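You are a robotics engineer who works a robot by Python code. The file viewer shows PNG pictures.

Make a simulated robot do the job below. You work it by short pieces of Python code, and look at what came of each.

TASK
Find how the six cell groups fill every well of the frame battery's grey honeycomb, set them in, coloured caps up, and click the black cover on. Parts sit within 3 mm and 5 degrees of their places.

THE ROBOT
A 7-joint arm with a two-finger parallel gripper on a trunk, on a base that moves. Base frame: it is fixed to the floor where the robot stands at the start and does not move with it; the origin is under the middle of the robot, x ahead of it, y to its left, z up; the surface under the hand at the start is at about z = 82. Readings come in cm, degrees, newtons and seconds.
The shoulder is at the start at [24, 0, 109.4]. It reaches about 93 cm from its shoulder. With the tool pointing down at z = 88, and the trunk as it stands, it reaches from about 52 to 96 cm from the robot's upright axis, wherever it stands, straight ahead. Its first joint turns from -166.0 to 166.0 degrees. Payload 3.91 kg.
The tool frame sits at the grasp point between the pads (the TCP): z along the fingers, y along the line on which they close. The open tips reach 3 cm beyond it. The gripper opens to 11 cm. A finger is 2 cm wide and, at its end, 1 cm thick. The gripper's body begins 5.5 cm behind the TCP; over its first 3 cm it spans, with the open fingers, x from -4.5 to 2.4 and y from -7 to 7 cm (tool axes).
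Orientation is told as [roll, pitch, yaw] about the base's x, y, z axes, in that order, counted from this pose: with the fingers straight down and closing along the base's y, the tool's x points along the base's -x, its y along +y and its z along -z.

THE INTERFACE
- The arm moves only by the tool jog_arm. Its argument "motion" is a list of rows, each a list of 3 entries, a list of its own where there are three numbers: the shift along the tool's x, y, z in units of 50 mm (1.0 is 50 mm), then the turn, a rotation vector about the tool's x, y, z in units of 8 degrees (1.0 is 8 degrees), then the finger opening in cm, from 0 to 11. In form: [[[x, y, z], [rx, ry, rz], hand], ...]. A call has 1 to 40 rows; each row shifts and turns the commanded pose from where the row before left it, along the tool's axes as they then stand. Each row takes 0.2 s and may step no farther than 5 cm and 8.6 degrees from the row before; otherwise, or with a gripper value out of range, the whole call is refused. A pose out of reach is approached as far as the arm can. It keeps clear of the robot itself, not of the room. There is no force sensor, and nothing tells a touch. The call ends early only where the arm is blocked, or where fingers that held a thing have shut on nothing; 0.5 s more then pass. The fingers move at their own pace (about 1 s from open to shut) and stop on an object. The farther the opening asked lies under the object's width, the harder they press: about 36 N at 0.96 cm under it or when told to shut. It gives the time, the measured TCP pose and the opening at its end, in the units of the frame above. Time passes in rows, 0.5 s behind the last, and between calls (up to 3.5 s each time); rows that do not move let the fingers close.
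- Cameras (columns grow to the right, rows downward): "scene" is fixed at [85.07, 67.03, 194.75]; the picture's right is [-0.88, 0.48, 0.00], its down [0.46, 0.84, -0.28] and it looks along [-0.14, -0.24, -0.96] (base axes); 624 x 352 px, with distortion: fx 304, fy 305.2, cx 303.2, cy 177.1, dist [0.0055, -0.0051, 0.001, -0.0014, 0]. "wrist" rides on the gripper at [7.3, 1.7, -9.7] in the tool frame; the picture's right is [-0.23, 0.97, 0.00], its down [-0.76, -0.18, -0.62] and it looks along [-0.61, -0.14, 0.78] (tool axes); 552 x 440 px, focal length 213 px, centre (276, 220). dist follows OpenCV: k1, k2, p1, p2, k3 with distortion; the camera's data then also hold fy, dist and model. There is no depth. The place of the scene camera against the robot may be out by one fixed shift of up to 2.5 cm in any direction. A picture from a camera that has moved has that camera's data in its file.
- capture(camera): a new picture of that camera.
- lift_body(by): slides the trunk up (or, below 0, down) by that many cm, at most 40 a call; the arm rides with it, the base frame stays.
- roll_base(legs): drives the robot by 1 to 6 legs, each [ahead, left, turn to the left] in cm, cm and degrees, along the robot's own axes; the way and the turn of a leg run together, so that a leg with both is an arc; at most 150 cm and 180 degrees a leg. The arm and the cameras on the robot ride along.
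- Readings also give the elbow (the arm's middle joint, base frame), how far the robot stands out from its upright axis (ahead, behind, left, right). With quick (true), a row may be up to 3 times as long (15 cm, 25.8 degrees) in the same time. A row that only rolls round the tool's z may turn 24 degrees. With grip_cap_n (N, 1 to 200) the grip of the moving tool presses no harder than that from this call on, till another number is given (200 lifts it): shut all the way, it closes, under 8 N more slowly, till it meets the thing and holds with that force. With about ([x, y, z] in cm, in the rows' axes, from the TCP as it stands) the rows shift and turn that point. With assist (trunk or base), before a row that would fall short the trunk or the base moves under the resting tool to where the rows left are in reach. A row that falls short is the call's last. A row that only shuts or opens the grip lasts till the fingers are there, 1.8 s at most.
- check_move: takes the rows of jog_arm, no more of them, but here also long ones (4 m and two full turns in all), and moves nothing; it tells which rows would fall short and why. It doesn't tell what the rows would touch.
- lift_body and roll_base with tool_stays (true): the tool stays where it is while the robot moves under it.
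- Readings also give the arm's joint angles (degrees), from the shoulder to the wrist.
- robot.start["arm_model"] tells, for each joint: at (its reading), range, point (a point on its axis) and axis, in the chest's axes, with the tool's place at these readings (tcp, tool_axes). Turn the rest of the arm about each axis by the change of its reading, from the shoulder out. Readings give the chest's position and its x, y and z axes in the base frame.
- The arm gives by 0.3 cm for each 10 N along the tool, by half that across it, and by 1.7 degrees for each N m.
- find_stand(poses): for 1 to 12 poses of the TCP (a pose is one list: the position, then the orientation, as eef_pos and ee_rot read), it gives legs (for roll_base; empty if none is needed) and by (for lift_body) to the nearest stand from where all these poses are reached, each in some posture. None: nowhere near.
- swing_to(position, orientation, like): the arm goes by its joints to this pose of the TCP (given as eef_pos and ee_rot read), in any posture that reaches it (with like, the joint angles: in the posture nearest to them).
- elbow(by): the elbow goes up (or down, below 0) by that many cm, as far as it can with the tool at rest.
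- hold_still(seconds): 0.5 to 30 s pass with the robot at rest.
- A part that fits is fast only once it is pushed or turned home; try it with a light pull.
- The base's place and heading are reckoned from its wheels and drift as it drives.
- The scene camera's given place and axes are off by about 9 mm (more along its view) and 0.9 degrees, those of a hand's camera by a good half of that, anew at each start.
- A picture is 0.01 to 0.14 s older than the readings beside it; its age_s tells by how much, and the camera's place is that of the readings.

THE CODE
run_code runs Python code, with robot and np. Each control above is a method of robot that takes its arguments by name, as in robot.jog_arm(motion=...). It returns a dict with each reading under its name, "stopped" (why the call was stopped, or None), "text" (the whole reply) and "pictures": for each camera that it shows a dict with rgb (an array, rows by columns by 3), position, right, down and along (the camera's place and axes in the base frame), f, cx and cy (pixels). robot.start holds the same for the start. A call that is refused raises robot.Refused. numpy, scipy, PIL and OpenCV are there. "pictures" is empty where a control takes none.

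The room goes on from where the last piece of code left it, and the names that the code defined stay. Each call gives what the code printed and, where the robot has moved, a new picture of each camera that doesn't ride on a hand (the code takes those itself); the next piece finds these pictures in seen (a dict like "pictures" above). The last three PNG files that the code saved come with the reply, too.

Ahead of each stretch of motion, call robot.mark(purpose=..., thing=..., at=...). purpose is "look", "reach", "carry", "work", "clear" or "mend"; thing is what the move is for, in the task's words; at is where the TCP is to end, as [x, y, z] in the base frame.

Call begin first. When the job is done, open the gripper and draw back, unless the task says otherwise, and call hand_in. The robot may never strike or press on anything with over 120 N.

Request:
begin()

```text
The code runs in /workdir/runs/start0.
time_s: 0.0
eef_pos: [64.06, -11.85, 115.4]
ee_rot: [0.0, 0.0, 0.0]
finger_gap: 10.99
joint angles: [-38.1, 104.6, 60.0, 105.2, 66.2, 113.6, 104.0]
elbow: [52.95, 19.03, 120.12]
trunk travel left (down, up): [-60.9, 7.4]
robot x, y, heading: [-0.22, 0.19, -0.1]
stands out: [68.4, 34.0, 34.0, 34.0]
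chest position: [13.98, -0.06, 109.5]
chest axes: [[1.0, 0.0, 0.0], [0.0, 1.0, 0.0], [0.0, 0.0, 1.0]]
at 0 s; pictures: scene
```

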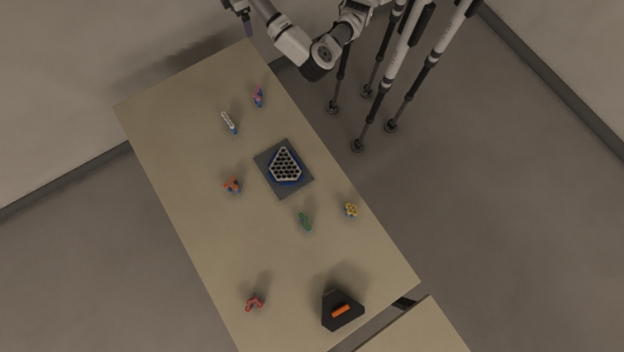

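```python
from PIL import Image
import cv2
print(robot.start.keys())
for k,v in robot.start.items():
    if k!='pictures': print(k,v)
for k,p in robot.start['pictures'].items():
    print(k,{a:(b if a!='rgb' else b.shape) for a,b in p.items()})
s=robot.capture(camera='scene')['pictures']['scene']
w=robot.capture(camera='wrist')['pictures']['wrist']
print({a:(b if a!='rgb' else b.shape) for a,b in w.items()})
Image.fromarray(s['rgb'][60:352,180:420]).resize((960,1168),Image.BICUBIC).save('s.png')
Image.fromarray(w['rgb']).resize((1104,880),Image.BICUBIC).save('w.png')
```

```text
dict_keys(['stopped', 'text', 'time_s', 'eef_pos', 'ee_rot', 'finger_gap', 'joint angles', 'elbow', 'trunk travel left (down, up)', 'robot x, y, heading', 'stands out', 'chest position', 'chest axes', 'pictures', 'arm_model'])
stopped None
text time_s: 0.0
eef_pos: [64.06, -11.85, 115.4]
ee_rot: [0.0, 0.0, 0.0]
finger_gap: 10.99
joint angles: [-38.1, 104.6, 60.0, 105.2, 66.2, 113.6, 104.0]
elbow: [52.95, 19.03, 120.12]
trunk travel left (down, up): [-60.9, 7.4]
robot x, y, heading: [-0.22, 0.19, -0.1]
stands out: [68.4, 34.0, 34.0, 34.0]
chest position: [13.98, -0.06, 109.5]
chest axes: [[1.0, 0.0, 0.0], [0.0, 1.0, 0.0], [0.0, 0.0, 1.0]]
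time_s 0.0
eef_pos [64.06, -11.85, 115.4]
ee_rot [0.0, 0.0, 0.0]
finger_gap 10.99
joint angles [-38.1, 104.6, 60.0, 105.2, 66.2, 113.6, 104.0]
elbow [52.95, 19.03, 120.12]
trunk travel left (down, up) [-60.9, 7.4]
robot x, y, heading [-0.22, 0.19, -0.1]
stands out [68.4, 34.0, 34.0, 34.0]
chest position [13.98, -0.06, 109.5]
chest axes [[1.0, 0.0, 0.0], [0.0, 1.0, 0.0], [0.0, 0.0, 1.0]]
arm_model {'at': [-38.12, 104.58, 60.03, 105.16, 66.22, 113.61, 104.03], 'range': [[-164.0, 164.0], [-66.0, 124.0], [-147.0, 147.0], [2.0, 147.0], [-164.0, 164.0], [-115.0, 115.0], [-172.0, 172.0]], 'point': [[10.0, 0.0, 10.0], [10.0, 0.0, 0.0], [18.22, 6.45, 2.72], [38.95, 18.83, 10.77], [44.49, 9.93, 16.69], [49.92, -11.84, 26.5], [49.92, -11.84, 19.5]], 'axis': [[0.0, 0.0, -1.0], [0.6174, -0.7867, 0.0], [0.7613, 0.5975, 0.2518], [0.48, -0.2584, -0.8383], [0.2216, -0.8889, 0.4009], [0.9703, 0.2419, 0.0], [0.0001, -0.0005, -1.0]], 'slides': [False, False, False, False, False, False, False], 'tcp': [49.92, -11.84, 6.0], 'tool_axes': [[-1.0, 0.0005, -0.0001], [0.0005, 1.0, -0.0005], [0.0001, -0.0005, -1.0]]}
scene {'position': array([ 85.07,  67.03, 194.75]), 'right': array([-0.8751,  0.4839,  0.    ]), 'down': array([ 0.4647,  0.8404, -0.2789]), 'along': array([-0.135 , -0.2441, -0.9603]), 'f': 304.0, 'cx': 303.2, 'cy': 177.1, 'fy': 305.2, 'dist': array([ 0.0055, -0.0051,  0.001 , -0.0014,  0.    ]), 'model': 'radial', 'age_s': 0.04, 'rgb': (352, 624, 3)}
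wrist {'position': array([ 56.61, -10.21, 125.06]), 'right': array([ 0.2275,  0.9738, -0.0014]), 'down': array([ 0.7611, -0.1769,  0.624 ]), 'along': array([ 0.6073, -0.1431, -0.7814]), 'f': 213.2, 'cx': 276.0, 'cy': 220.0, 'age_s': 0.031, 'rgb': (440, 552, 3)}
{'position': array([ 56.61, -10.21, 125.06]), 'right': array([ 0.2275,  0.9738, -0.0014]), 'down': array([ 0.7611, -0.1769,  0.624 ]), 'along': array([ 0.6073, -0.1431, -0.7814]), 'f': 213.2, 'cx': 276.0, 'cy': 220.0, 'age_s': 0.031, 'rgb': (440, 552, 3)}
at 0 s; pictures: s.png, w.png
```

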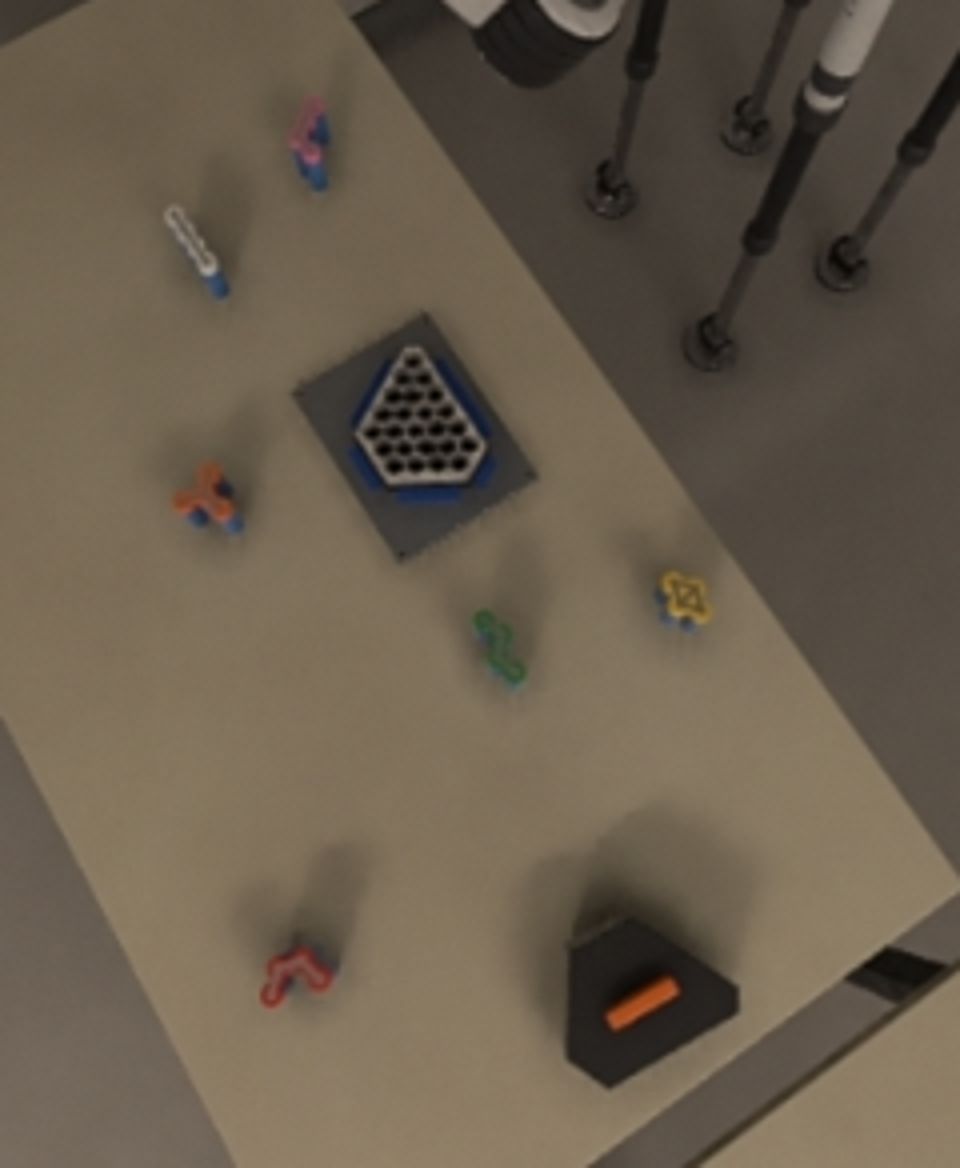

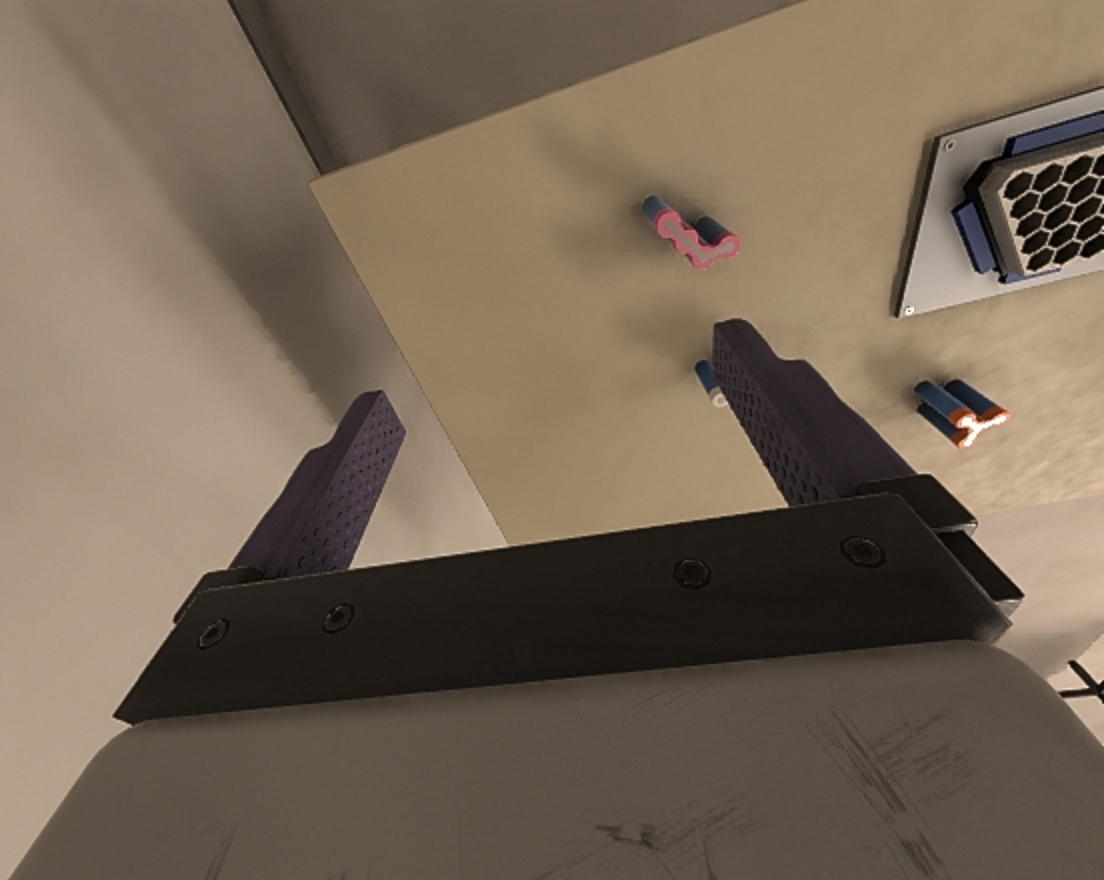

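```python
from scipy.spatial.transform import Rotation as Rot
from PIL import ImageDraw
np.set_printoptions(precision=2,suppress=True,linewidth=150)
def cap(cam,n=1):
    ps=[robot.capture(camera=cam)['pictures'][cam] for i in range(n)]
    p=dict(ps[-1]); p['rgb']=np.clip(np.mean([q['rgb'].astype(float) for q in ps],0),0,255).astype(np.uint8)
    return p
def proj(p,P):
    P=np.asarray(P,float); d=P-p['position']
    z=d@p['along']; x=d@p['right']/z; y=d@p['down']/z
    if 'dist' in p:
        k1,k2,p1,p2,k3=p['dist']; r2=x*x+y*y; k=1+k1*r2+k2*r2*r2+k3*r2**3
        x,y=x*k+2*p1*x*y+p2*(r2+2*x*x), y*k+p1*(r2+2*y*y)+2*p2*x*y
    return np.stack([p['f']*x+p['cx'],p.get('fy',p['f'])*y+p['cy']],-1)
def ray(p,uv):
    uv=np.asarray(uv,float)
    x=(uv[...,0]-p['cx'])/p['f']; y=(uv[...,1]-p['cy'])/p.get('fy',p['f'])
    if 'dist' in p:
        k1,k2,p1,p2,k3=p['dist']; x0,y0=x,y
        for i in range(6):
            r2=x*x+y*y; k=1+k1*r2+k2*r2*r2+k3*r2**3
            x,y=(x0-2*p1*x*y-p2*(r2+2*x*x))/k,(y0-p1*(r2+2*y*y)-2*p2*x*y)/k
    return x[...,None]*p['right']+y[...,None]*p['down']+p['along']
def back(p,uv,z):
    r=ray(p,uv); t=(z-p['position'][2])/r[...,2]
    return p['position']+t[...,None]*r
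def topview(p,cx,cy,z,half,res=900,halfy=None):
    # picture: up=+x, left=+y
    hy=halfy or half
    s=2*half/res
    ny=int(round(2*hy/s))
    X=cx+half-(np.arange(res)+.5)*s; Y=cy+hy-(np.arange(ny)+.5)*s
    XX,YY=np.meshgrid(X,Y,indexing='ij')
    uv=proj(p,np.stack([XX,YY,np.full_like(XX,z)],-1)).astype(np.float32)
    return cv2.remap(p['rgb'],uv[...,0],uv[...,1],cv2.INTER_CUBIC)
def grid(img,cx,cy,half,step,halfy=None):
    hy=halfy or half
    im=Image.fromarray(img); d=ImageDraw.Draw(im); s=2*half/img.shape[0]
    for x in np.arange(np.ceil((cx-half)/step)*step,cx+half,step):
        v=(cx+half-x)/s; d.line([(0,v),(12,v)],fill=(255,255,0)); d.text((14,v-5),'%g'%x,fill=(255,255,0))
    for y in np.arange(np.ceil((cy-hy)/step)*step,cy+hy,step):
        u=(cy+hy-y)/s; d.line([(u,0),(u,12)],fill=(255,255,0)); d.text((u-5,14),'%g'%y,fill=(255,255,0))
        for x in np.arange(np.ceil((cx-half)/step)*step,cx+half,step):
            v=(cx+half-x)/s; d.ellipse([u-1,v-1,u+1,v+1],fill=(255,255,0))
    return im
S0=cap('scene',12); W0=cap('wrist',6)
grid(topview(S0,80,40,88.5,35,700,60),80,40,35,5,60).save('a.png')
Image.fromarray(S0['rgb'][130:205,245:325]).resize((1120,1050),Image.LANCZOS).save('b.png')
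tiles=[]
for n,uv in dict(pink=(257.5,93),white=(227.5,120),orange=(231.5,183),green=(305,221.5),yellow=(351,209),red=(254,304)).items():
    P=back(S0,uv,88.5); print(n,P)
    tiles.append(topview(S0,P[0],P[1],88.5,6,360))
Image.fromarray(np.vstack([np.hstack(tiles[:3]),np.hstack(tiles[3:])])).save('c.png')
print(back(S0,(285,166),86),back(S0,(340.5,311),90))
```

```text
pink [69.23  1.08 88.5 ]
white [84.57  6.   88.5 ]
orange [93.88 29.41 88.5 ]
green [77.36 54.39 88.5 ]
yellow [61.01 58.42 88.5 ]
red [104.7   69.64  88.5 ]
[73.68 32.28 86.  ] [81.3  84.77 90.  ]
at 0 s; pictures: a.png, b.png, c.png
```

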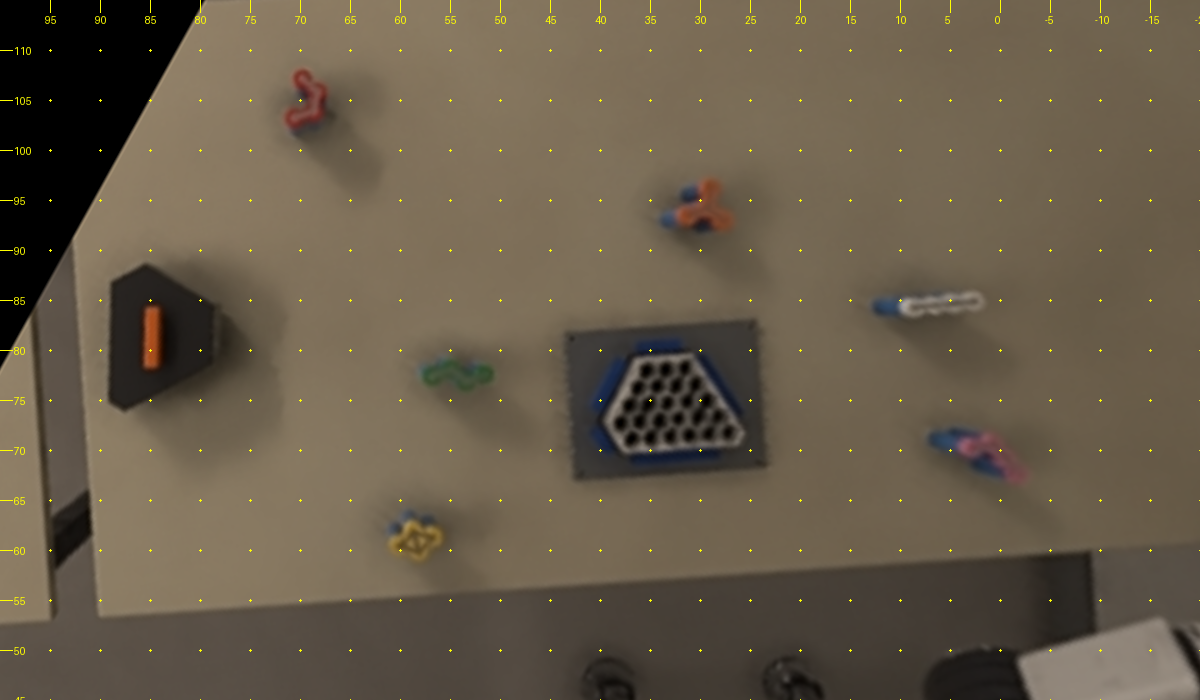

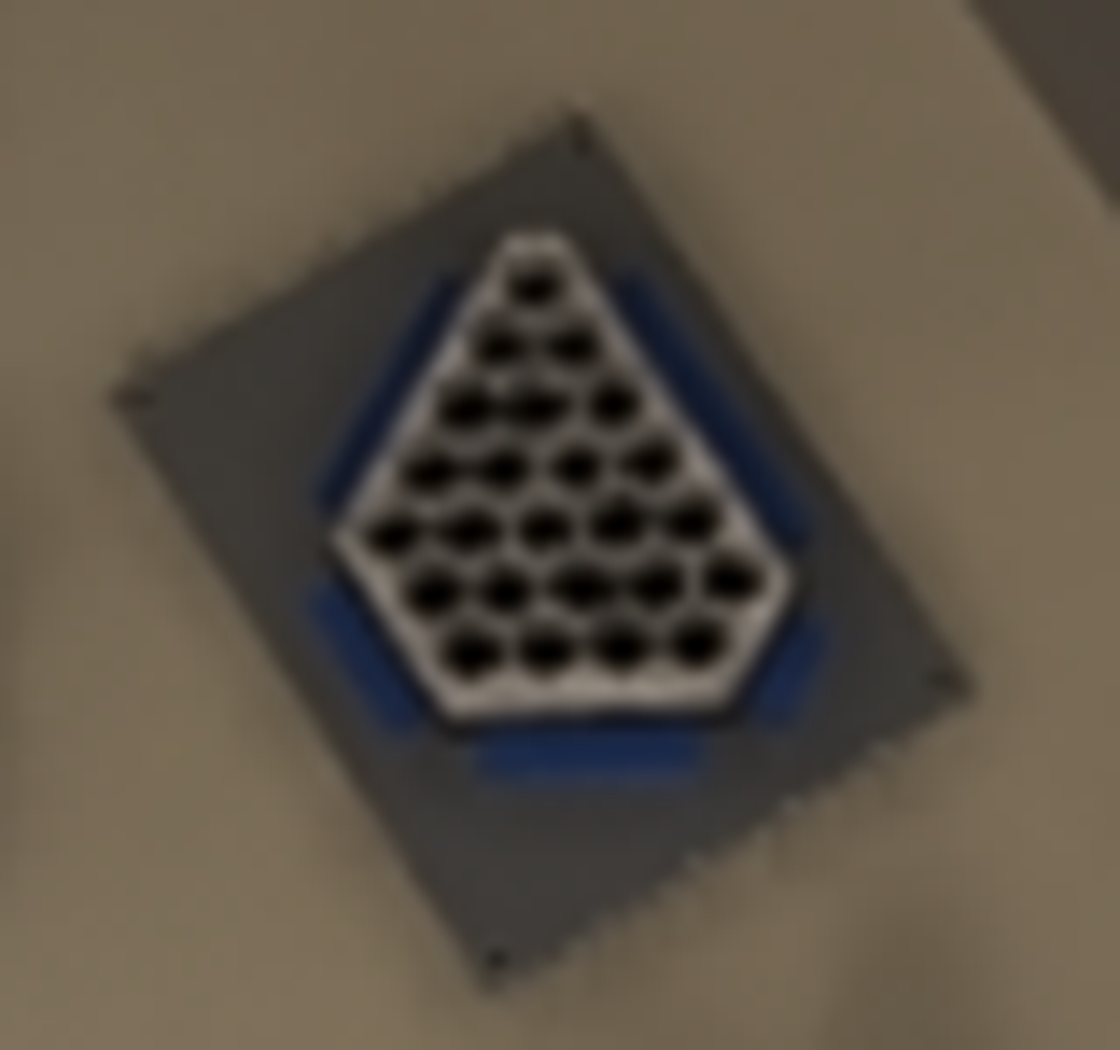

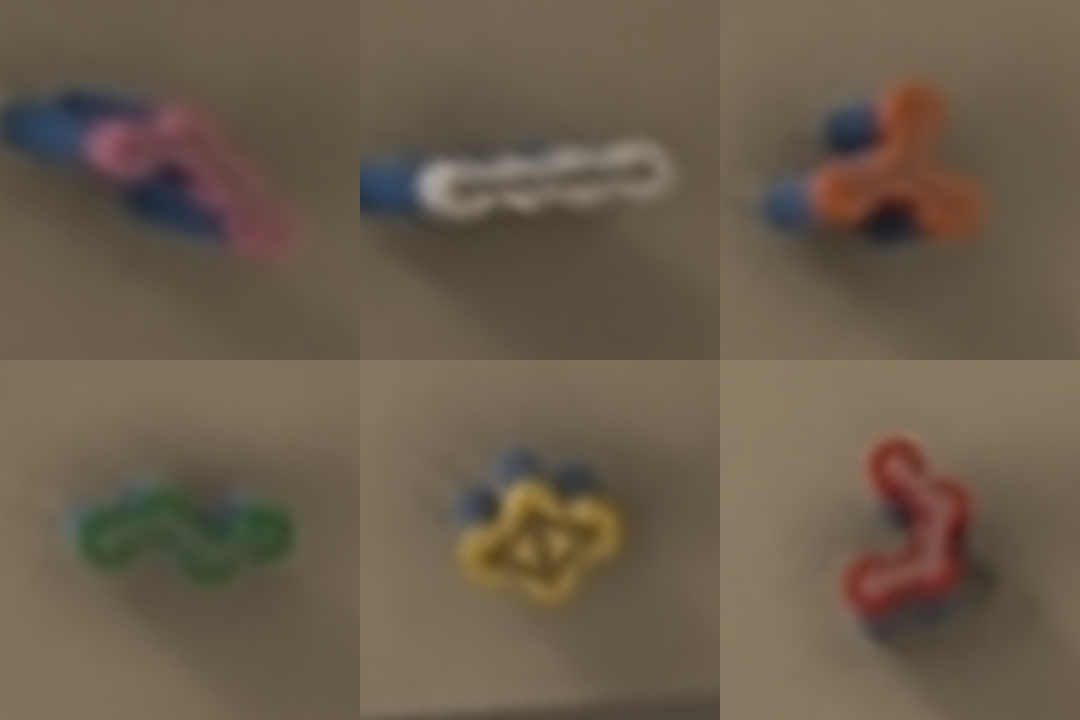

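```python
Image.fromarray(np.clip(S0['rgb'][0:200,200:520]*1.5,0,255).astype(np.uint8)).resize((1280,800),Image.LANCZOS).save('a.png')
for uv in [(333,108),(366.5,92),(357.5,146),(391,126)]:
    print(back(S0,uv,0))
print(proj(S0,[0,0,0]),proj(S0,[0,0,30]),proj(S0,[34,0,20]),proj(S0,[0,34,20]),proj(S0,[24,0,109]))
for uv in [(248,37),(421,282),(113,106),(239,351),(430,294)]:
    print(back(S0,uv,82))
grid(np.clip(topview(S0,20,40,0,110,900,130)*1.5,0,255).astype(np.uint8),20,40,110,10,130).save('b.png')
```

```text
[ 14.26 -16.98   0.  ]
[-13.62 -16.34   0.  ]
[14.26 16.18  0.  ]
[-14.26  14.79   0.  ]
[362.57 118.14] [371.75  95.3 ] [322.68 127.09] [397.96 146.93] [362.73   3.79]
[ 59.36 -30.17  82.  ]
[51.47 91.79 82.  ]
[123.14 -26.33  82.  ]
[116.58  80.27  82.  ]
[51.   96.53 82.  ]
at 0 s; pictures: a.png, b.png
```

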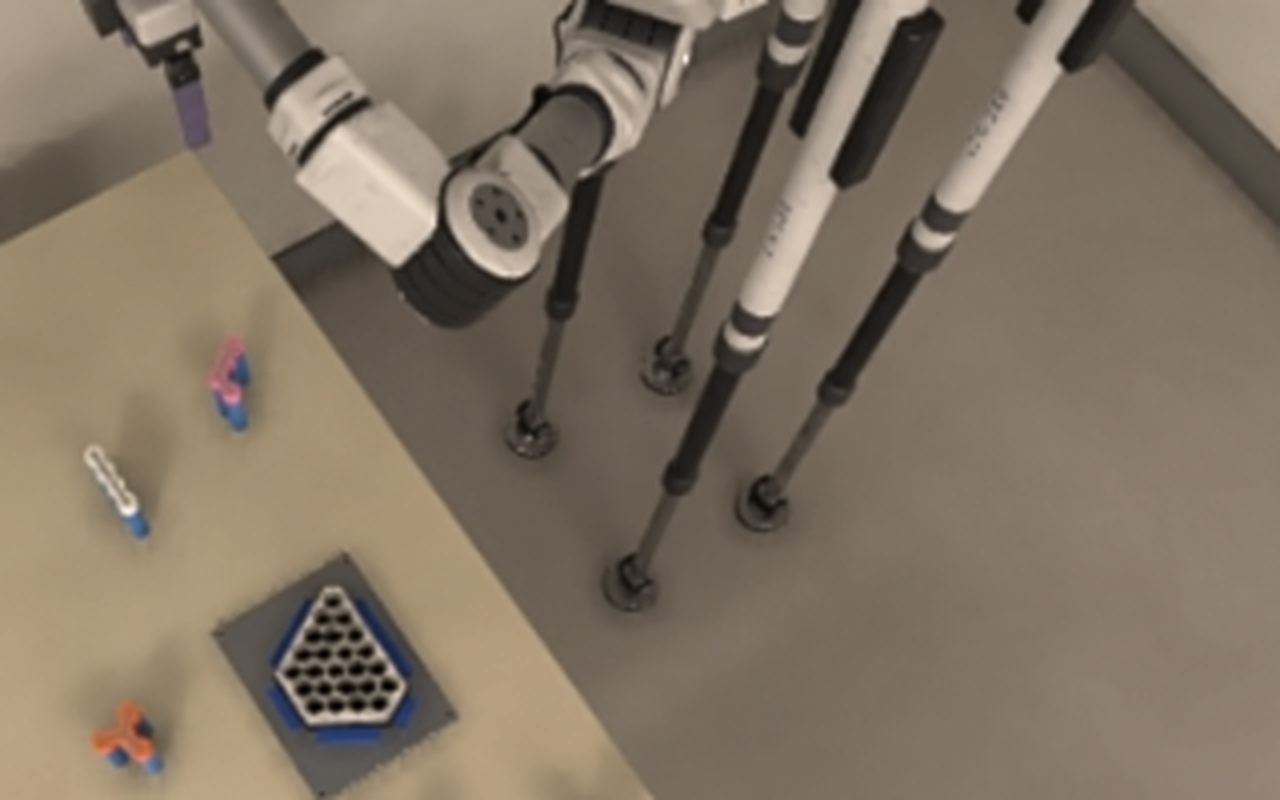

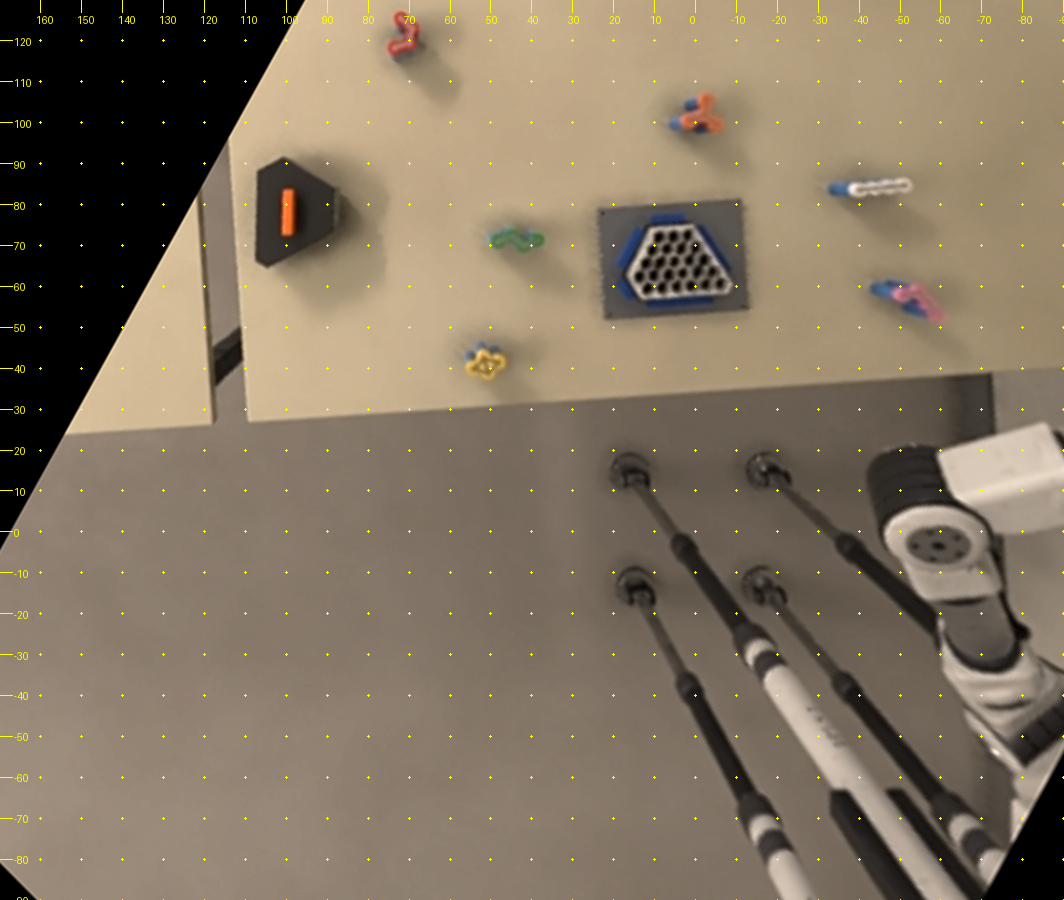

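```python
cent=dict(pink=(69.23,1.08),white=(84.57,6.0),orange=(93.88,29.41),green=(77.36,54.39),yellow=(61.01,58.42),red=(104.7,69.64))
px=dict(pink=[(120,150),(181,132),(224,183),(268,232)],white=[(450,187),(513,181),(577,175),(640,170)],orange=[(903,172),(843,195),(914,110),(952,207)],
 green=[(103,540),(157,512),(212,558),(265,533)],yellow=[(482,555),(530,510),(548,575),(595,528)],red=[(895,467),(940,507),(933,567),(872,590)])
cells0={}
for n in px:
    a=np.array(px[n],float)%360
    cells0[n]=np.stack([cent[n][0]-(a[:,1]-180)/30,cent[n][1]-(a[:,0]-180)/30],1)
B=np.array([[0,1],[np.sqrt(3)/2,.5]])  # rows: a,b
wells=[(i,j) for j,n in enumerate([6,6,5,4,3]) for i in range(n)]
def R2(d):
    t=np.radians(d); return np.array([[np.cos(t),-np.sin(t)],[np.sin(t),np.cos(t)]])
shape={};ang0={}
for n,c in cells0.items():
    best=None
    for t in np.arange(-30,30,.5):
        q=((c-c[0])@R2(-t).T/2.08)@np.linalg.inv(B); r=np.round(q); e=(q-r)@B; e=((e-e.mean(0))**2).sum()
        if best is None or e<best[0]: best=(e,t,r.astype(int))
    shape[n]=best[2]; ang0[n]=best[1]; print(n,best[0].round(3),best[1],best[2].tolist())
pl={}
for n in shape:
    pl[n]={}
    for k in range(6):
        r=np.round((shape[n]@B@R2(60*k).T)@np.linalg.inv(B)).astype(int)
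        for w_ in wells:
            c=[tuple(int(v) for v in x+w_) for x in r]
            if all(x in wells for x in c): pl[n].setdefault(frozenset(c),[]).append((k,c))
sols=[]
def solve(rem,names,cur):
    if not rem: sols.append(dict(cur)); return
    w_=min(rem)
    for n in names:
        for f in pl[n]:
            if w_ in f and f<=rem: solve(rem-f,[m for m in names if m!=n],cur+[(n,f)])
solve(frozenset(wells),list(shape),[])
print(len(sols))
for s_ in sols:
    for j in range(4,-1,-1):
        row=[' ']*16
        for n,f in s_.items():
            for (a,b) in f:
                if b==j: row[13-(2*a+b)]=n[0].upper()
        print(''.join(row))
    print({n:[(k*60,c) for k,c in pl[n][f]] for n,f in s_.items()})
```

```text
pink 0.009 12.0 [[0, 0], [-1, 0], [-1, -1], [-1, -2]]
white 0.002 5.0 [[0, 0], [-1, 0], [-2, 0], [-3, 0]]
orange 0.005 21.5 [[0, 0], [1, 0], [-1, 1], [0, -1]]
green 0.013 21.5 [[0, 0], [-1, 0], [-1, -1], [-2, -1]]
yellow 0.013 -16.0 [[0, 0], [-1, 1], [-1, 0], [-2, 1]]
red 0.003 20.5 [[0, 0], [0, -1], [1, -2], [2, -2]]
1
     Y Y W      
    Y Y O W     
   R O O P W    
  R G G O P W   
   R R G G P P  
{'pink': [(180, [(0, 0), (1, 0), (1, 1), (1, 2)])], 'white': [(120, [(0, 1), (0, 2), (0, 3), (0, 4)]), (300, [(0, 4), (0, 3), (0, 2), (0, 1)])], 'orange': [(0, [(2, 2), (3, 2), (1, 3), (2, 1)]), (120, [(2, 2), (2, 1), (3, 2), (1, 3)]), (240, [(2, 2), (1, 3), (2, 1), (3, 2)])], 'yellow': [(0, [(3, 3), (2, 4), (2, 3), (1, 4)]), (180, [(1, 4), (2, 3), (2, 4), (3, 3)])], 'green': [(0, [(4, 1), (3, 1), (3, 0), (2, 0)]), (180, [(2, 0), (3, 0), (3, 1), (4, 1)])], 'red': [(240, [(4, 0), (5, 0), (5, 1), (4, 2)])]}
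at 0 s; pictures: none, as the robot has not moved
```

```python
SOL=sols[0]
def zoom(p,u0,v0,u1,v1,k,gain=1.0,gamma=1.0,ticks=10):
    a=p['rgb'][v0:v1,u0:u1].astype(float)
    a=np.clip(255*(a*gain/255)**gamma,0,255).astype(np.uint8)
    im=Image.fromarray(a).resize(((u1-u0)*k,(v1-v0)*k),Image.BICUBIC); d=ImageDraw.Draw(im)
    for u in range(-(-u0//ticks)*ticks,u1,ticks):
        d.line([((u-u0+.5)*k,0),((u-u0+.5)*k,8)],fill=(255,255,0)); d.text(((u-u0+.5)*k-8,10),str(u),fill=(255,255,0))
    for v in range(-(-v0//ticks)*ticks,v1,ticks):
        d.line([(0,(v-v0+.5)*k),(8,(v-v0+.5)*k)],fill=(255,255,0)); d.text((10,(v-v0+.5)*k-5),str(v),fill=(255,255,0))
    return im
zoom(W0,440,35,552,165,8,gamma=.7).save('a.png')
zoom(W0,310,88,385,145,14,gamma=.8).save('b.png')
zoom(W0,445,178,520,235,14,gamma=.8).save('c.png')
```

```text
at 0 s; pictures: a.png, b.png, c.png
```

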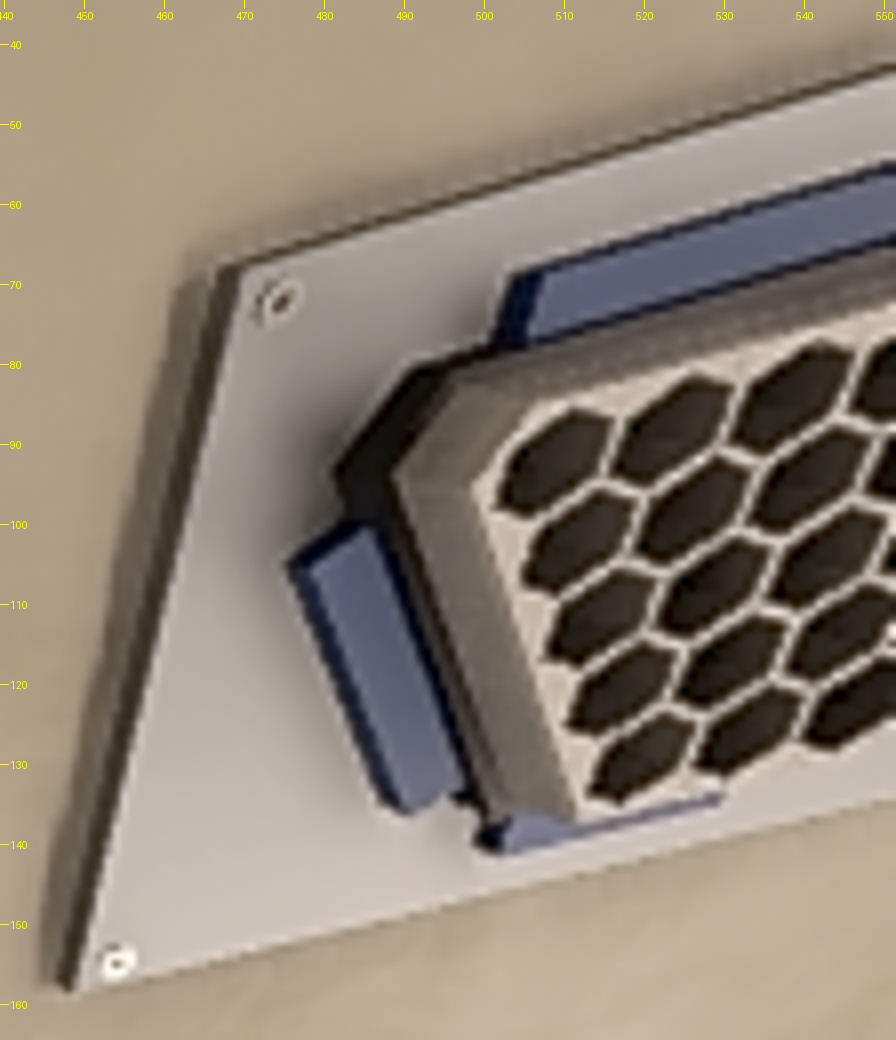

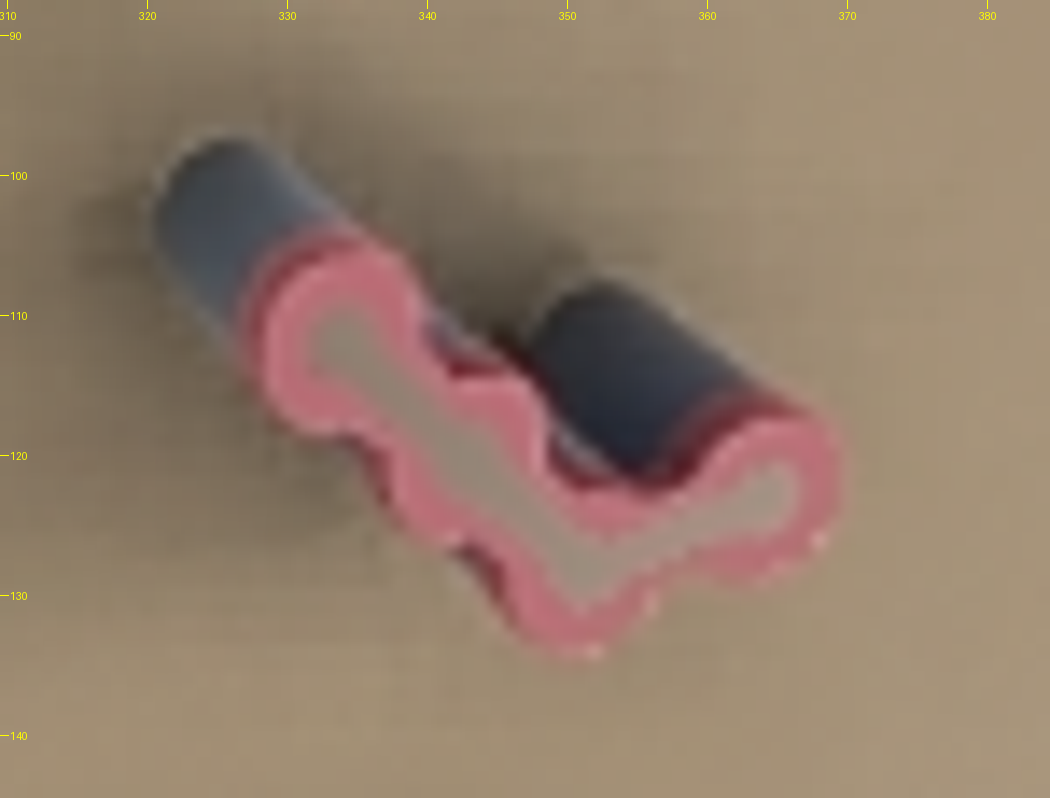

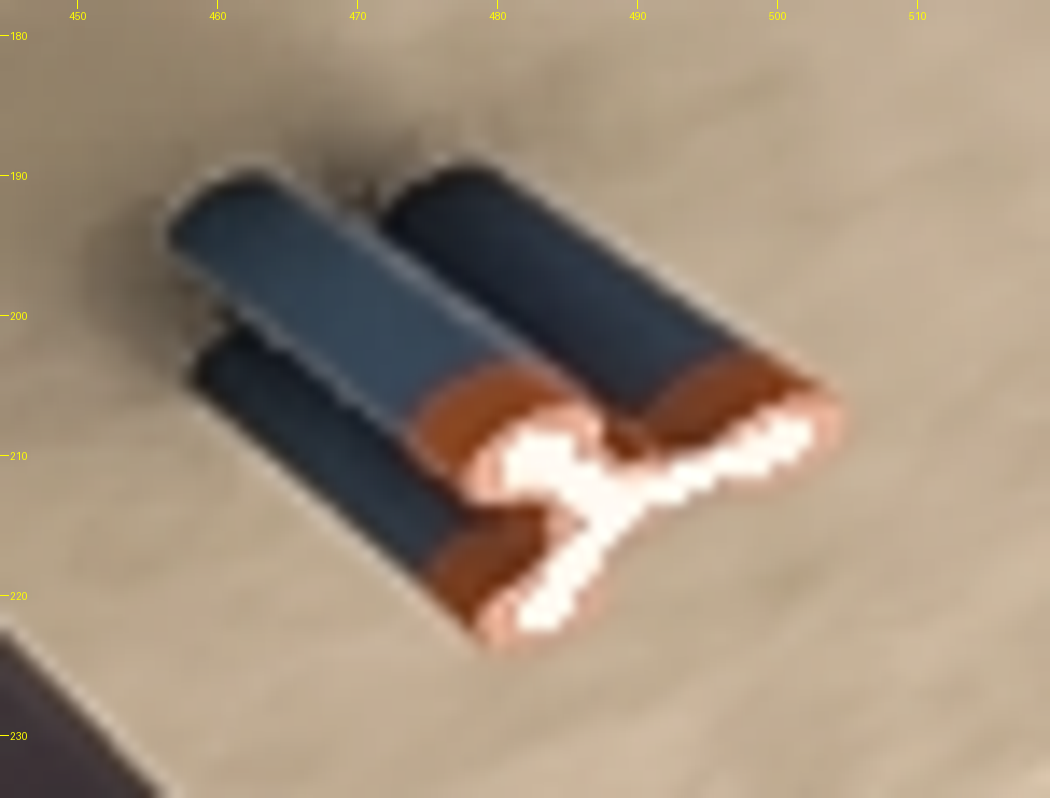

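```python
def tri(obs):
    A=np.zeros((3,3));b=np.zeros(3)
    for p,uv in obs:
        r=ray(p,uv); r/=np.linalg.norm(r); M=np.eye(3)-np.outer(r,r); A+=M; b+=M@p['position']
    P=np.linalg.solve(A,b)
    return P,[ (proj(p,P)-uv).round(1) for p,uv in obs]
sb=lambda u,v:(245+u/14-.5,130+v/14-.5)
print('w00',tri([(W0,(509,92.2)),(S0,sb(535,287))]))
print('w04',tri([(W0,(519.7,129)),(S0,sb(394,533))]))
print('w20',tri([(W0,(538.8,83.8)),(S0,sb(613,404))]))
print('screw',tri([(W0,(474.3,72)),(S0,sb(580,140))]))
print('screw',tri([(W0,(454,154.7)),(S0,sb(143,400))]))
for i,uv in enumerate([(364.3,123),(351.3,128.3),(342.8,120.4),(333.8,111.8)]):
    print('pink',tri([(W0,uv),(S0,proj(S0,[*cells0['pink'][i],88.5]))]),back(W0,uv,88.5))
print(back(W0,(325.2,102.8),82),back(W0,(351.8,112.7),82))
for i,uv in enumerate([(488.5,213.3),(482.7,209.8),(483.5,221.2),(499.7,208.9)]):
    print('or',tri([(W0,uv),(S0,proj(S0,[*cells0['orange'][i],88.5]))]),back(W0,uv,88.5))
print(back(W0,(461,193.2),82),back(W0,(476.3,192.6),82))
```

```text
w00 (array([70.94, 25.73, 84.46]), [array([-1.5,  2.2]), array([ 0.8, -0.1])])
w04 (array([77.76, 30.15, 84.49]), [array([-0.8,  1.1]), array([ 0.5, -0. ])])
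w20 (array([70.68, 29.81, 84.54]), [array([-1.7,  2.3]), array([ 0.8, -0.1])])
screw (array([67.32, 21.31, 81.62]), [array([-1.4,  2.5]), array([ 0.9, -0.2])])
screw (array([82.01, 22.19, 81.43]), [array([-0.4,  0.6]), array([ 0.3, -0. ])])
pink (array([69.71,  2.01, 86.49]), [array([-0.7,  1.6]), array([0.7, 0. ])]) [68.79  1.48 88.5 ]
pink (array([70.23, -0.13, 86.29]), [array([-0.8,  2.1]), array([0.9, 0.1])]) [69.15 -0.57 88.5 ]
pink (array([68.54, -1.54, 86.41]), [array([-0.8,  2. ]), array([0.8, 0. ])]) [67.61 -1.88 88.5 ]
pink (array([66.86, -2.96, 86.51]), [array([-0.8,  2.3]), array([0.9, 0. ])]) [66.02 -3.2  88.5 ]
[65.85 -3.36 82.  ] [68.6   1.27 82.  ]
or (array([94.37, 28.84, 87.49]), [array([ 0.6, -0.7]), array([-0.5, -0.1])]) [93.52 27.75 88.5 ]
or (array([94.38, 29.66, 85.31]), [array([ 2.9, -3.6]), array([-2.5, -0.4])]) [92.22 26.21 88.5 ]
or (array([96.46, 28.49, 87.59]), [array([ 0.6, -0.8]), array([-0.5, -0.1])]) [95.69 27.5  88.5 ]
or (array([92.41, 28.39, 89.48]), [array([-2. ,  2.5]), array([1.7, 0.2])]) [92.77 29.6  88.5 ]
[92.07 26.   82.  ] [92.7  29.44 82.  ]
at 0 s; pictures: none, as the robot has not moved
```

```python
from scipy.optimize import least_squares
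AM=robot.start['arm_model']
R0=np.diag([-1.,1,-1])
def Rof(rpy): return Rot.from_euler('xyz',rpy,degrees=True).as_matrix()@R0
def rpyof(R): return Rot.from_matrix(R@R0.T).as_euler('xyz',degrees=True)
def fk(q):
    R=np.eye(3);t=np.zeros(3);pts=[]
    for i in range(7):
        a=np.array(AM['axis'][i]);a=a/np.linalg.norm(a);p=np.array(AM['point'][i])
        pts.append(R@p+t)
        Ri=Rot.from_rotvec(a*np.radians(q[i]-AM['at'][i])).as_matrix()
        t=t+R@(p-Ri@p);R=R@Ri
    return R@np.array(AM['tcp'])+t,R@np.array(AM['tool_axes']).T,np.array(pts)
for q in [[0]*7,[0,90,0,0,0,0,0],[0,60,0,90,0,30,0],[0,120,0,90,0,60,0]]:
    p,R,pts=fk(q); print(q,p,rpyof(R)); print(pts)
poses=[[68,-1,89,0,0,0],[84,5,89,0,0,90],[93.5,28,90,0,0,0],[77,54,89,0,0,0],[60.5,58,89,0,0,90],[104.5,69.5,89,0,0,90],[104.5,69.5,99,0,0,90],[81,85,92,0,0,0],[81,85,104,0,0,0],[74,32,104,0,0,0],[70,32,90,0,0,0]]
print(robot.find_stand(poses=poses))
```

```text
[0, 0, 0, 0, 0, 0, 0] [ 10.02   0.   -92.5 ] [0.   0.   0.02]
[[ 10.     0.    10.  ]
 [ 10.     0.     0.  ]
 [ 10.    -0.   -10.8 ]
 [ 13.53  -0.   -36.  ]
 [ 10.01  -0.   -47.51]
 [ 10.02  -0.   -72.  ]
 [ 10.02  -0.   -79.  ]]
[0, 90, 0, 0, 0, 0, 0] [102.5    0.01   0.02] [-75.02 -89.99  75.02]
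[[10.    0.   10.  ]
 [10.    0.    0.  ]
 [20.8   0.    0.  ]
 [46.   -0.    3.53]
 [57.51  0.    0.01]
 [82.    0.    0.02]
 [89.    0.    0.02]]
[0, 60, 0, 90, 0, 30, 0] [63.99  0.01 34.98] [-179.99   -0.   -180.  ]
[[ 10.     0.    10.  ]
 [ 10.     0.     0.  ]
 [ 19.35  -0.    -5.4 ]
 [ 42.95  -0.   -14.94]
 [ 51.75   0.    -6.73]
 [ 63.99   0.01  14.48]
 [ 63.99   0.01  21.48]]
[0, 120, 0, 90, 0, 60, 0] [ 3.96  0.01 53.99] [-155.78   90.   -155.78]
[[10.    0.   10.  ]
 [10.    0.    0.  ]
 [19.35 -0.    5.4 ]
 [39.41 -0.   21.06]
 [36.71  0.   32.79]
 [24.46  0.   54.  ]
 [17.46  0.   53.99]]
{'stopped': None, 'text': 'legs: [[30.0, 30.0, 0.0], [0.0, 0.0, 30.0]]\nby: -20.0', 'legs': [[30.0, 30.0, 0.0], [0.0, 0.0, 30.0]], 'by': -20.0, 'pictures': {}}
at 0 s; pictures: scene
```

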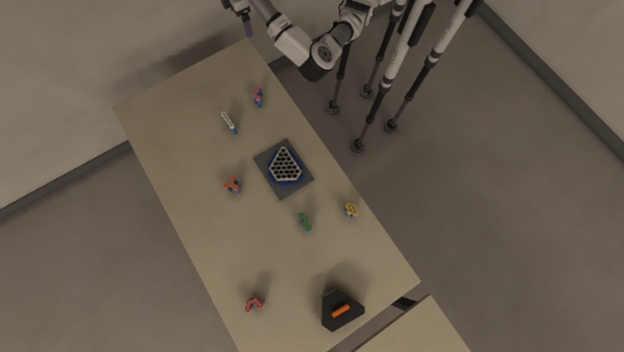

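```python
def pose_of(r): return np.array(r['eef_pos'],float),Rof(r['ee_rot'])
LAST=robot.start
p_,R_=pose_of(LAST)
CAMP=R_.T@(W0['position']-p_); CAMR=R_.T@np.stack([W0['right'],W0['down'],W0['along']],1)
print(CAMP); print(CAMR.T.round(4).tolist())
def mark(im,uvs,u0,v0,k,col=(0,255,0),r=3):
    d=ImageDraw.Draw(im)
    for u,v in np.asarray(uvs).reshape(-1,2):
        x,y=(u-u0+.5)*k,(v-v0+.5)*k; d.ellipse([x-r,y-r,x+r,y+r],fill=col)
    return im
F=np.array([[x,y,z] for x in(-1,1) for y in(-6.5,-5.5,5.5,6.5) for z in (3,0)])
uv=proj(W0,F@R_.T+p_)
mark(zoom(W0,105,185,215,300,9,gamma=.6),uv,105,185,9).save('a.png')
mark(zoom(W0,345,148,470,262,9,gamma=.6),uv,345,148,9).save('b.png')
r=robot.capture(camera='wrist'); print(r.keys(), r['text'])
```

```text
[ 7.45  1.64 -9.66]
[[-0.2275, 0.9738, 0.0014], [-0.7611, -0.1769, -0.624], [-0.6073, -0.1431, 0.7814]]
dict_keys(['stopped', 'text', 'taken', 'pictures']) taken
at 0 s; pictures: a.png, b.png
```

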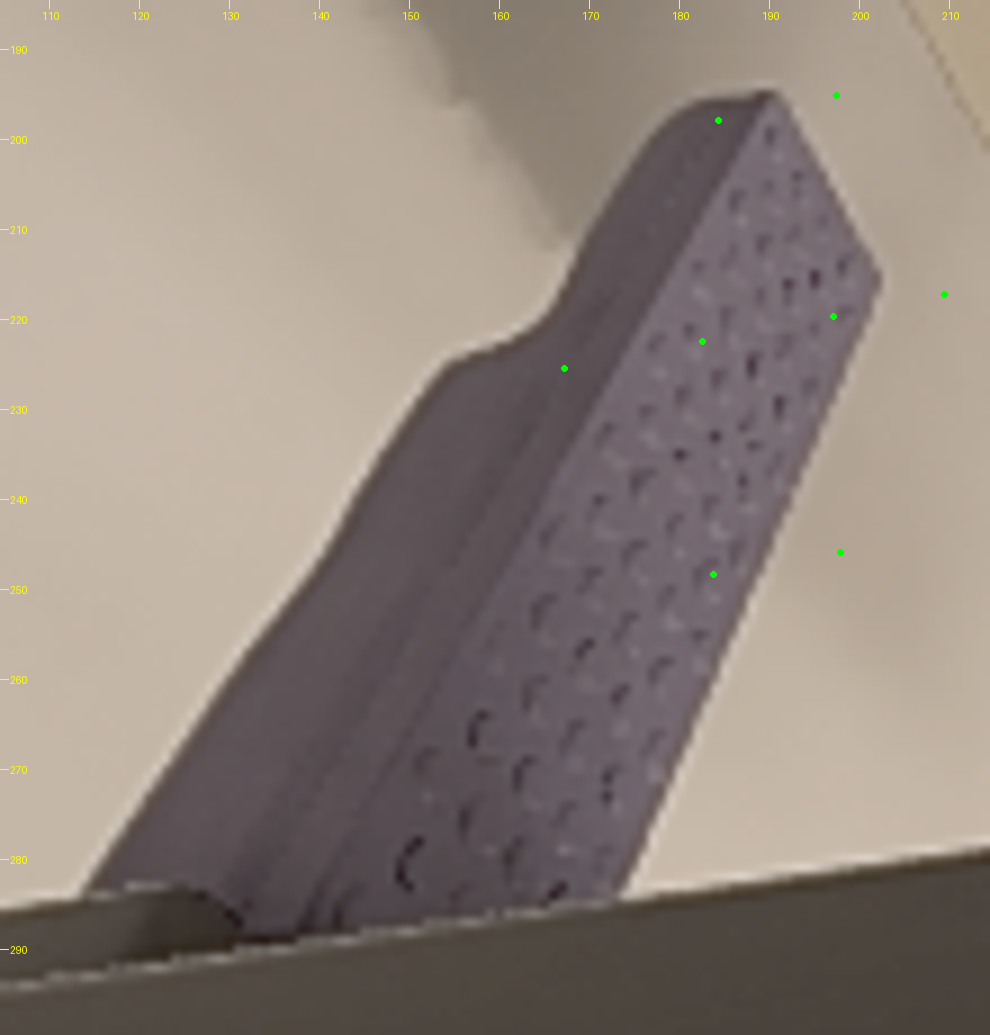

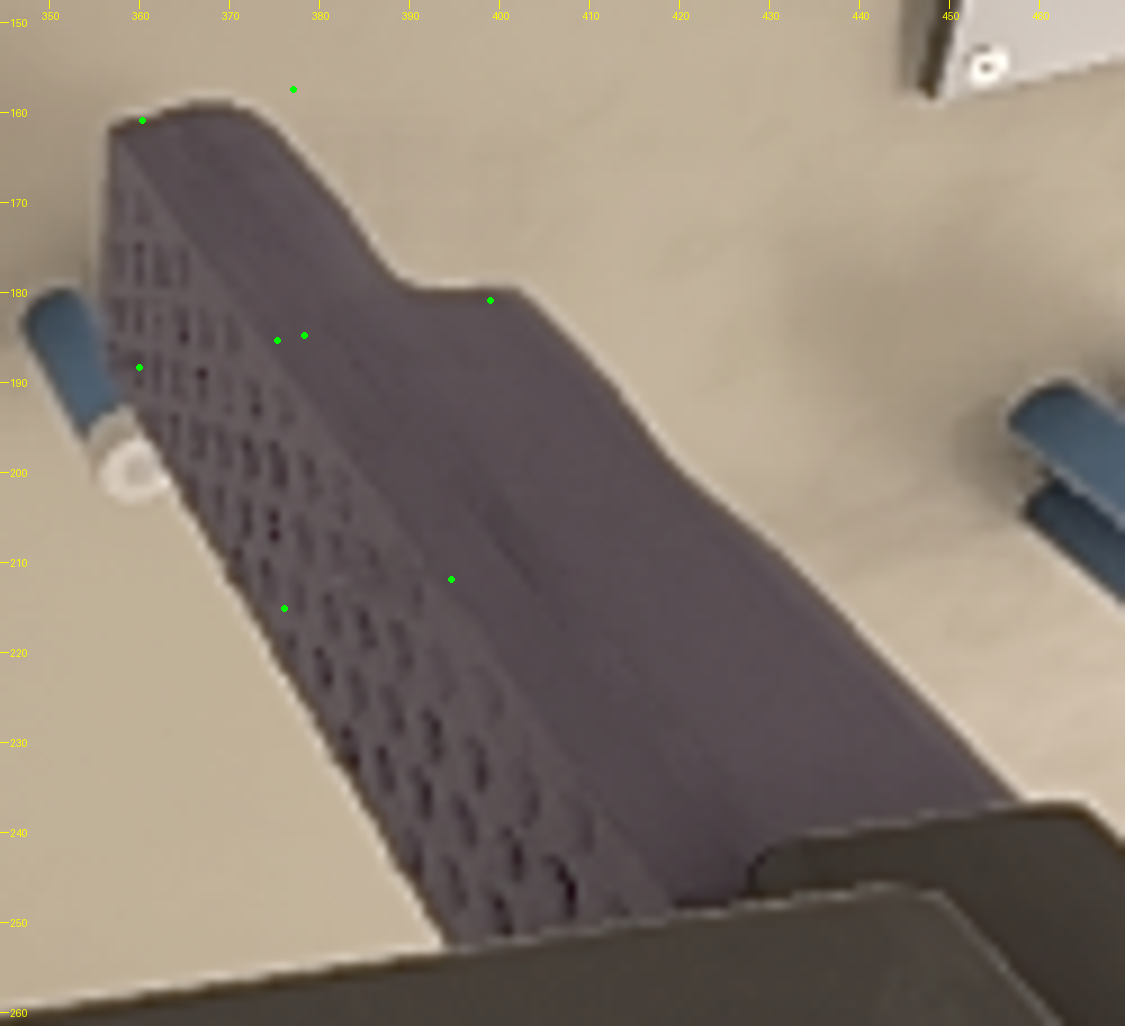

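```python
from scipy.spatial.transform import Slerp
CMD=dict(p=np.array([63.92,-11.9,115.4]),R=Rof([0,0,0]),g=11.0)
LOG=[]; PICS={'w0':W0}; W0['read']=robot.start; W0['cmd']=(CMD['p'].copy(),CMD['R'].copy())
def plan(wps,vmax=4.0,wmax=8.0,blend=3.0,ease=2.5):
    # wps: list of (pos, rpy or R, grip); smooth path through them
    P=[CMD['p']];Rs=[CMD['R']];G=[CMD['g']]
    for p,r,g in wps:
        P.append(np.array(p,float)); r=np.array(r,float); Rs.append(r if r.ndim==2 else Rof(r)); G.append(g)
    T=[0]
    for i in range(1,len(P)):
        a=np.degrees(Rot.from_matrix(Rs[i-1].T@Rs[i]).magnitude())
        T.append(T[-1]+max(np.linalg.norm(P[i]-P[i-1])/vmax,a/wmax,1e-3))
    T=np.array(T);P=np.array(P);sl=Slerp(T,Rot.from_matrix(np.array(Rs)))
    e=min(ease,max(T[-1],.5))
    n=max(1,int(np.ceil(T[-1]+e-1e-6)))
    rows=[];p0,Rp=CMD['p'],CMD['R'];path=[]
    for k in range(1,n+1):
        tt=np.clip(k*(T[-1]+e)/n-np.linspace(0,e,21),0,T[-1])
        p=np.array([np.interp(tt,T,P[:,i]).mean() for i in range(3)]); R=sl(tt).mean().as_matrix(); g=float(np.interp(tt,T,G).mean())
        rows.append([(Rp.T@(p-p0)/5).tolist(),(np.degrees(Rot.from_matrix(Rp.T@R).as_rotvec())/8).tolist(),round(min(11,max(0,g)),2)])
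        p0,Rp=p,R; path.append(p)
    return rows,(P[-1],Rs[-1],G[-1]),np.array(path)
def show(r):
    print('t',r['time_s'],'stop',r['stopped'],'pos',r['eef_pos'],'rot',r['ee_rot'],'gap',r['finger_gap'],'| cmd',CMD['p'],rpyof(CMD['R']))
    print('   q',r['joint angles'],'elbow',r['elbow'],'chest',r['chest position'])
def go(wps,check=True,kw={},**k):
    global LAST
    rows,end,path=plan(wps,**k)
    assert len(rows)<=40,len(rows)
    if check:
        c=robot.check_move(motion=rows); print('check:',c['text'][:300])
        if check=='only': return c
    r=robot.jog_arm(motion=rows,**kw)
    CMD['p'],CMD['R'],CMD['g']=end[0].copy(),end[1].copy(),end[2]
    LAST=r; LOG.append((CMD['p'].copy(),CMD['R'].copy(),{a:b for a,b in r.items() if a!='pictures'})); show(r); return r
def snap(name,n=4):
    p=cap('wrist',n); p['read']={a:b for a,b in LAST.items() if a!='pictures'}; p['cmd']=(CMD['p'].copy(),CMD['R'].copy()); PICS[name]=p
    Rc=np.stack([p['right'],p['down'],p['along']],1); R=Rc@CAMR.T
    print('   tcp by camera data',p['position']-R@np.array([7.3,1.7,-9.7]),rpyof(R))
    return p
def full(p,fn='w.png',gamma=.8): zoom(p,0,0,552,440,2,gamma=gamma,ticks=50).save(fn)
print(back(W0,(359.5,199.5),88.5))
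print(go([([73,-2,108],[0,0,50],8)],check='only'))
robot.mark(purpose='reach',thing='white cell group',at=[84,4.5,89.5])
go([([73,-2,108],[0,0,50],8)],check=False)
full(snap('w1'))
```

```text
[83.67  0.88 88.5 ]
check: every row is in reach
{'stopped': None, 'text': 'every row is in reach', 'every row is in reach': '', 'pictures': {}}
t 2.2 stop None pos [72.99, -1.84, 108.07] rot [0.1, 0.0, 50.0] gap 8.11 | cmd [ 73.  -2. 108.] [ 0.  0. 50.]
   q [-49.3, 106.3, 75.8, 97.7, 71.5, 101.5, 77.6] elbow [48.9, 23.66, 120.45] chest [13.98, -0.06, 109.51]
   tcp by camera data [ 73.14  -1.83 108.02] [ 0.21 -0.02 50.12]
at 2 s; pictures: scene, w.png
```

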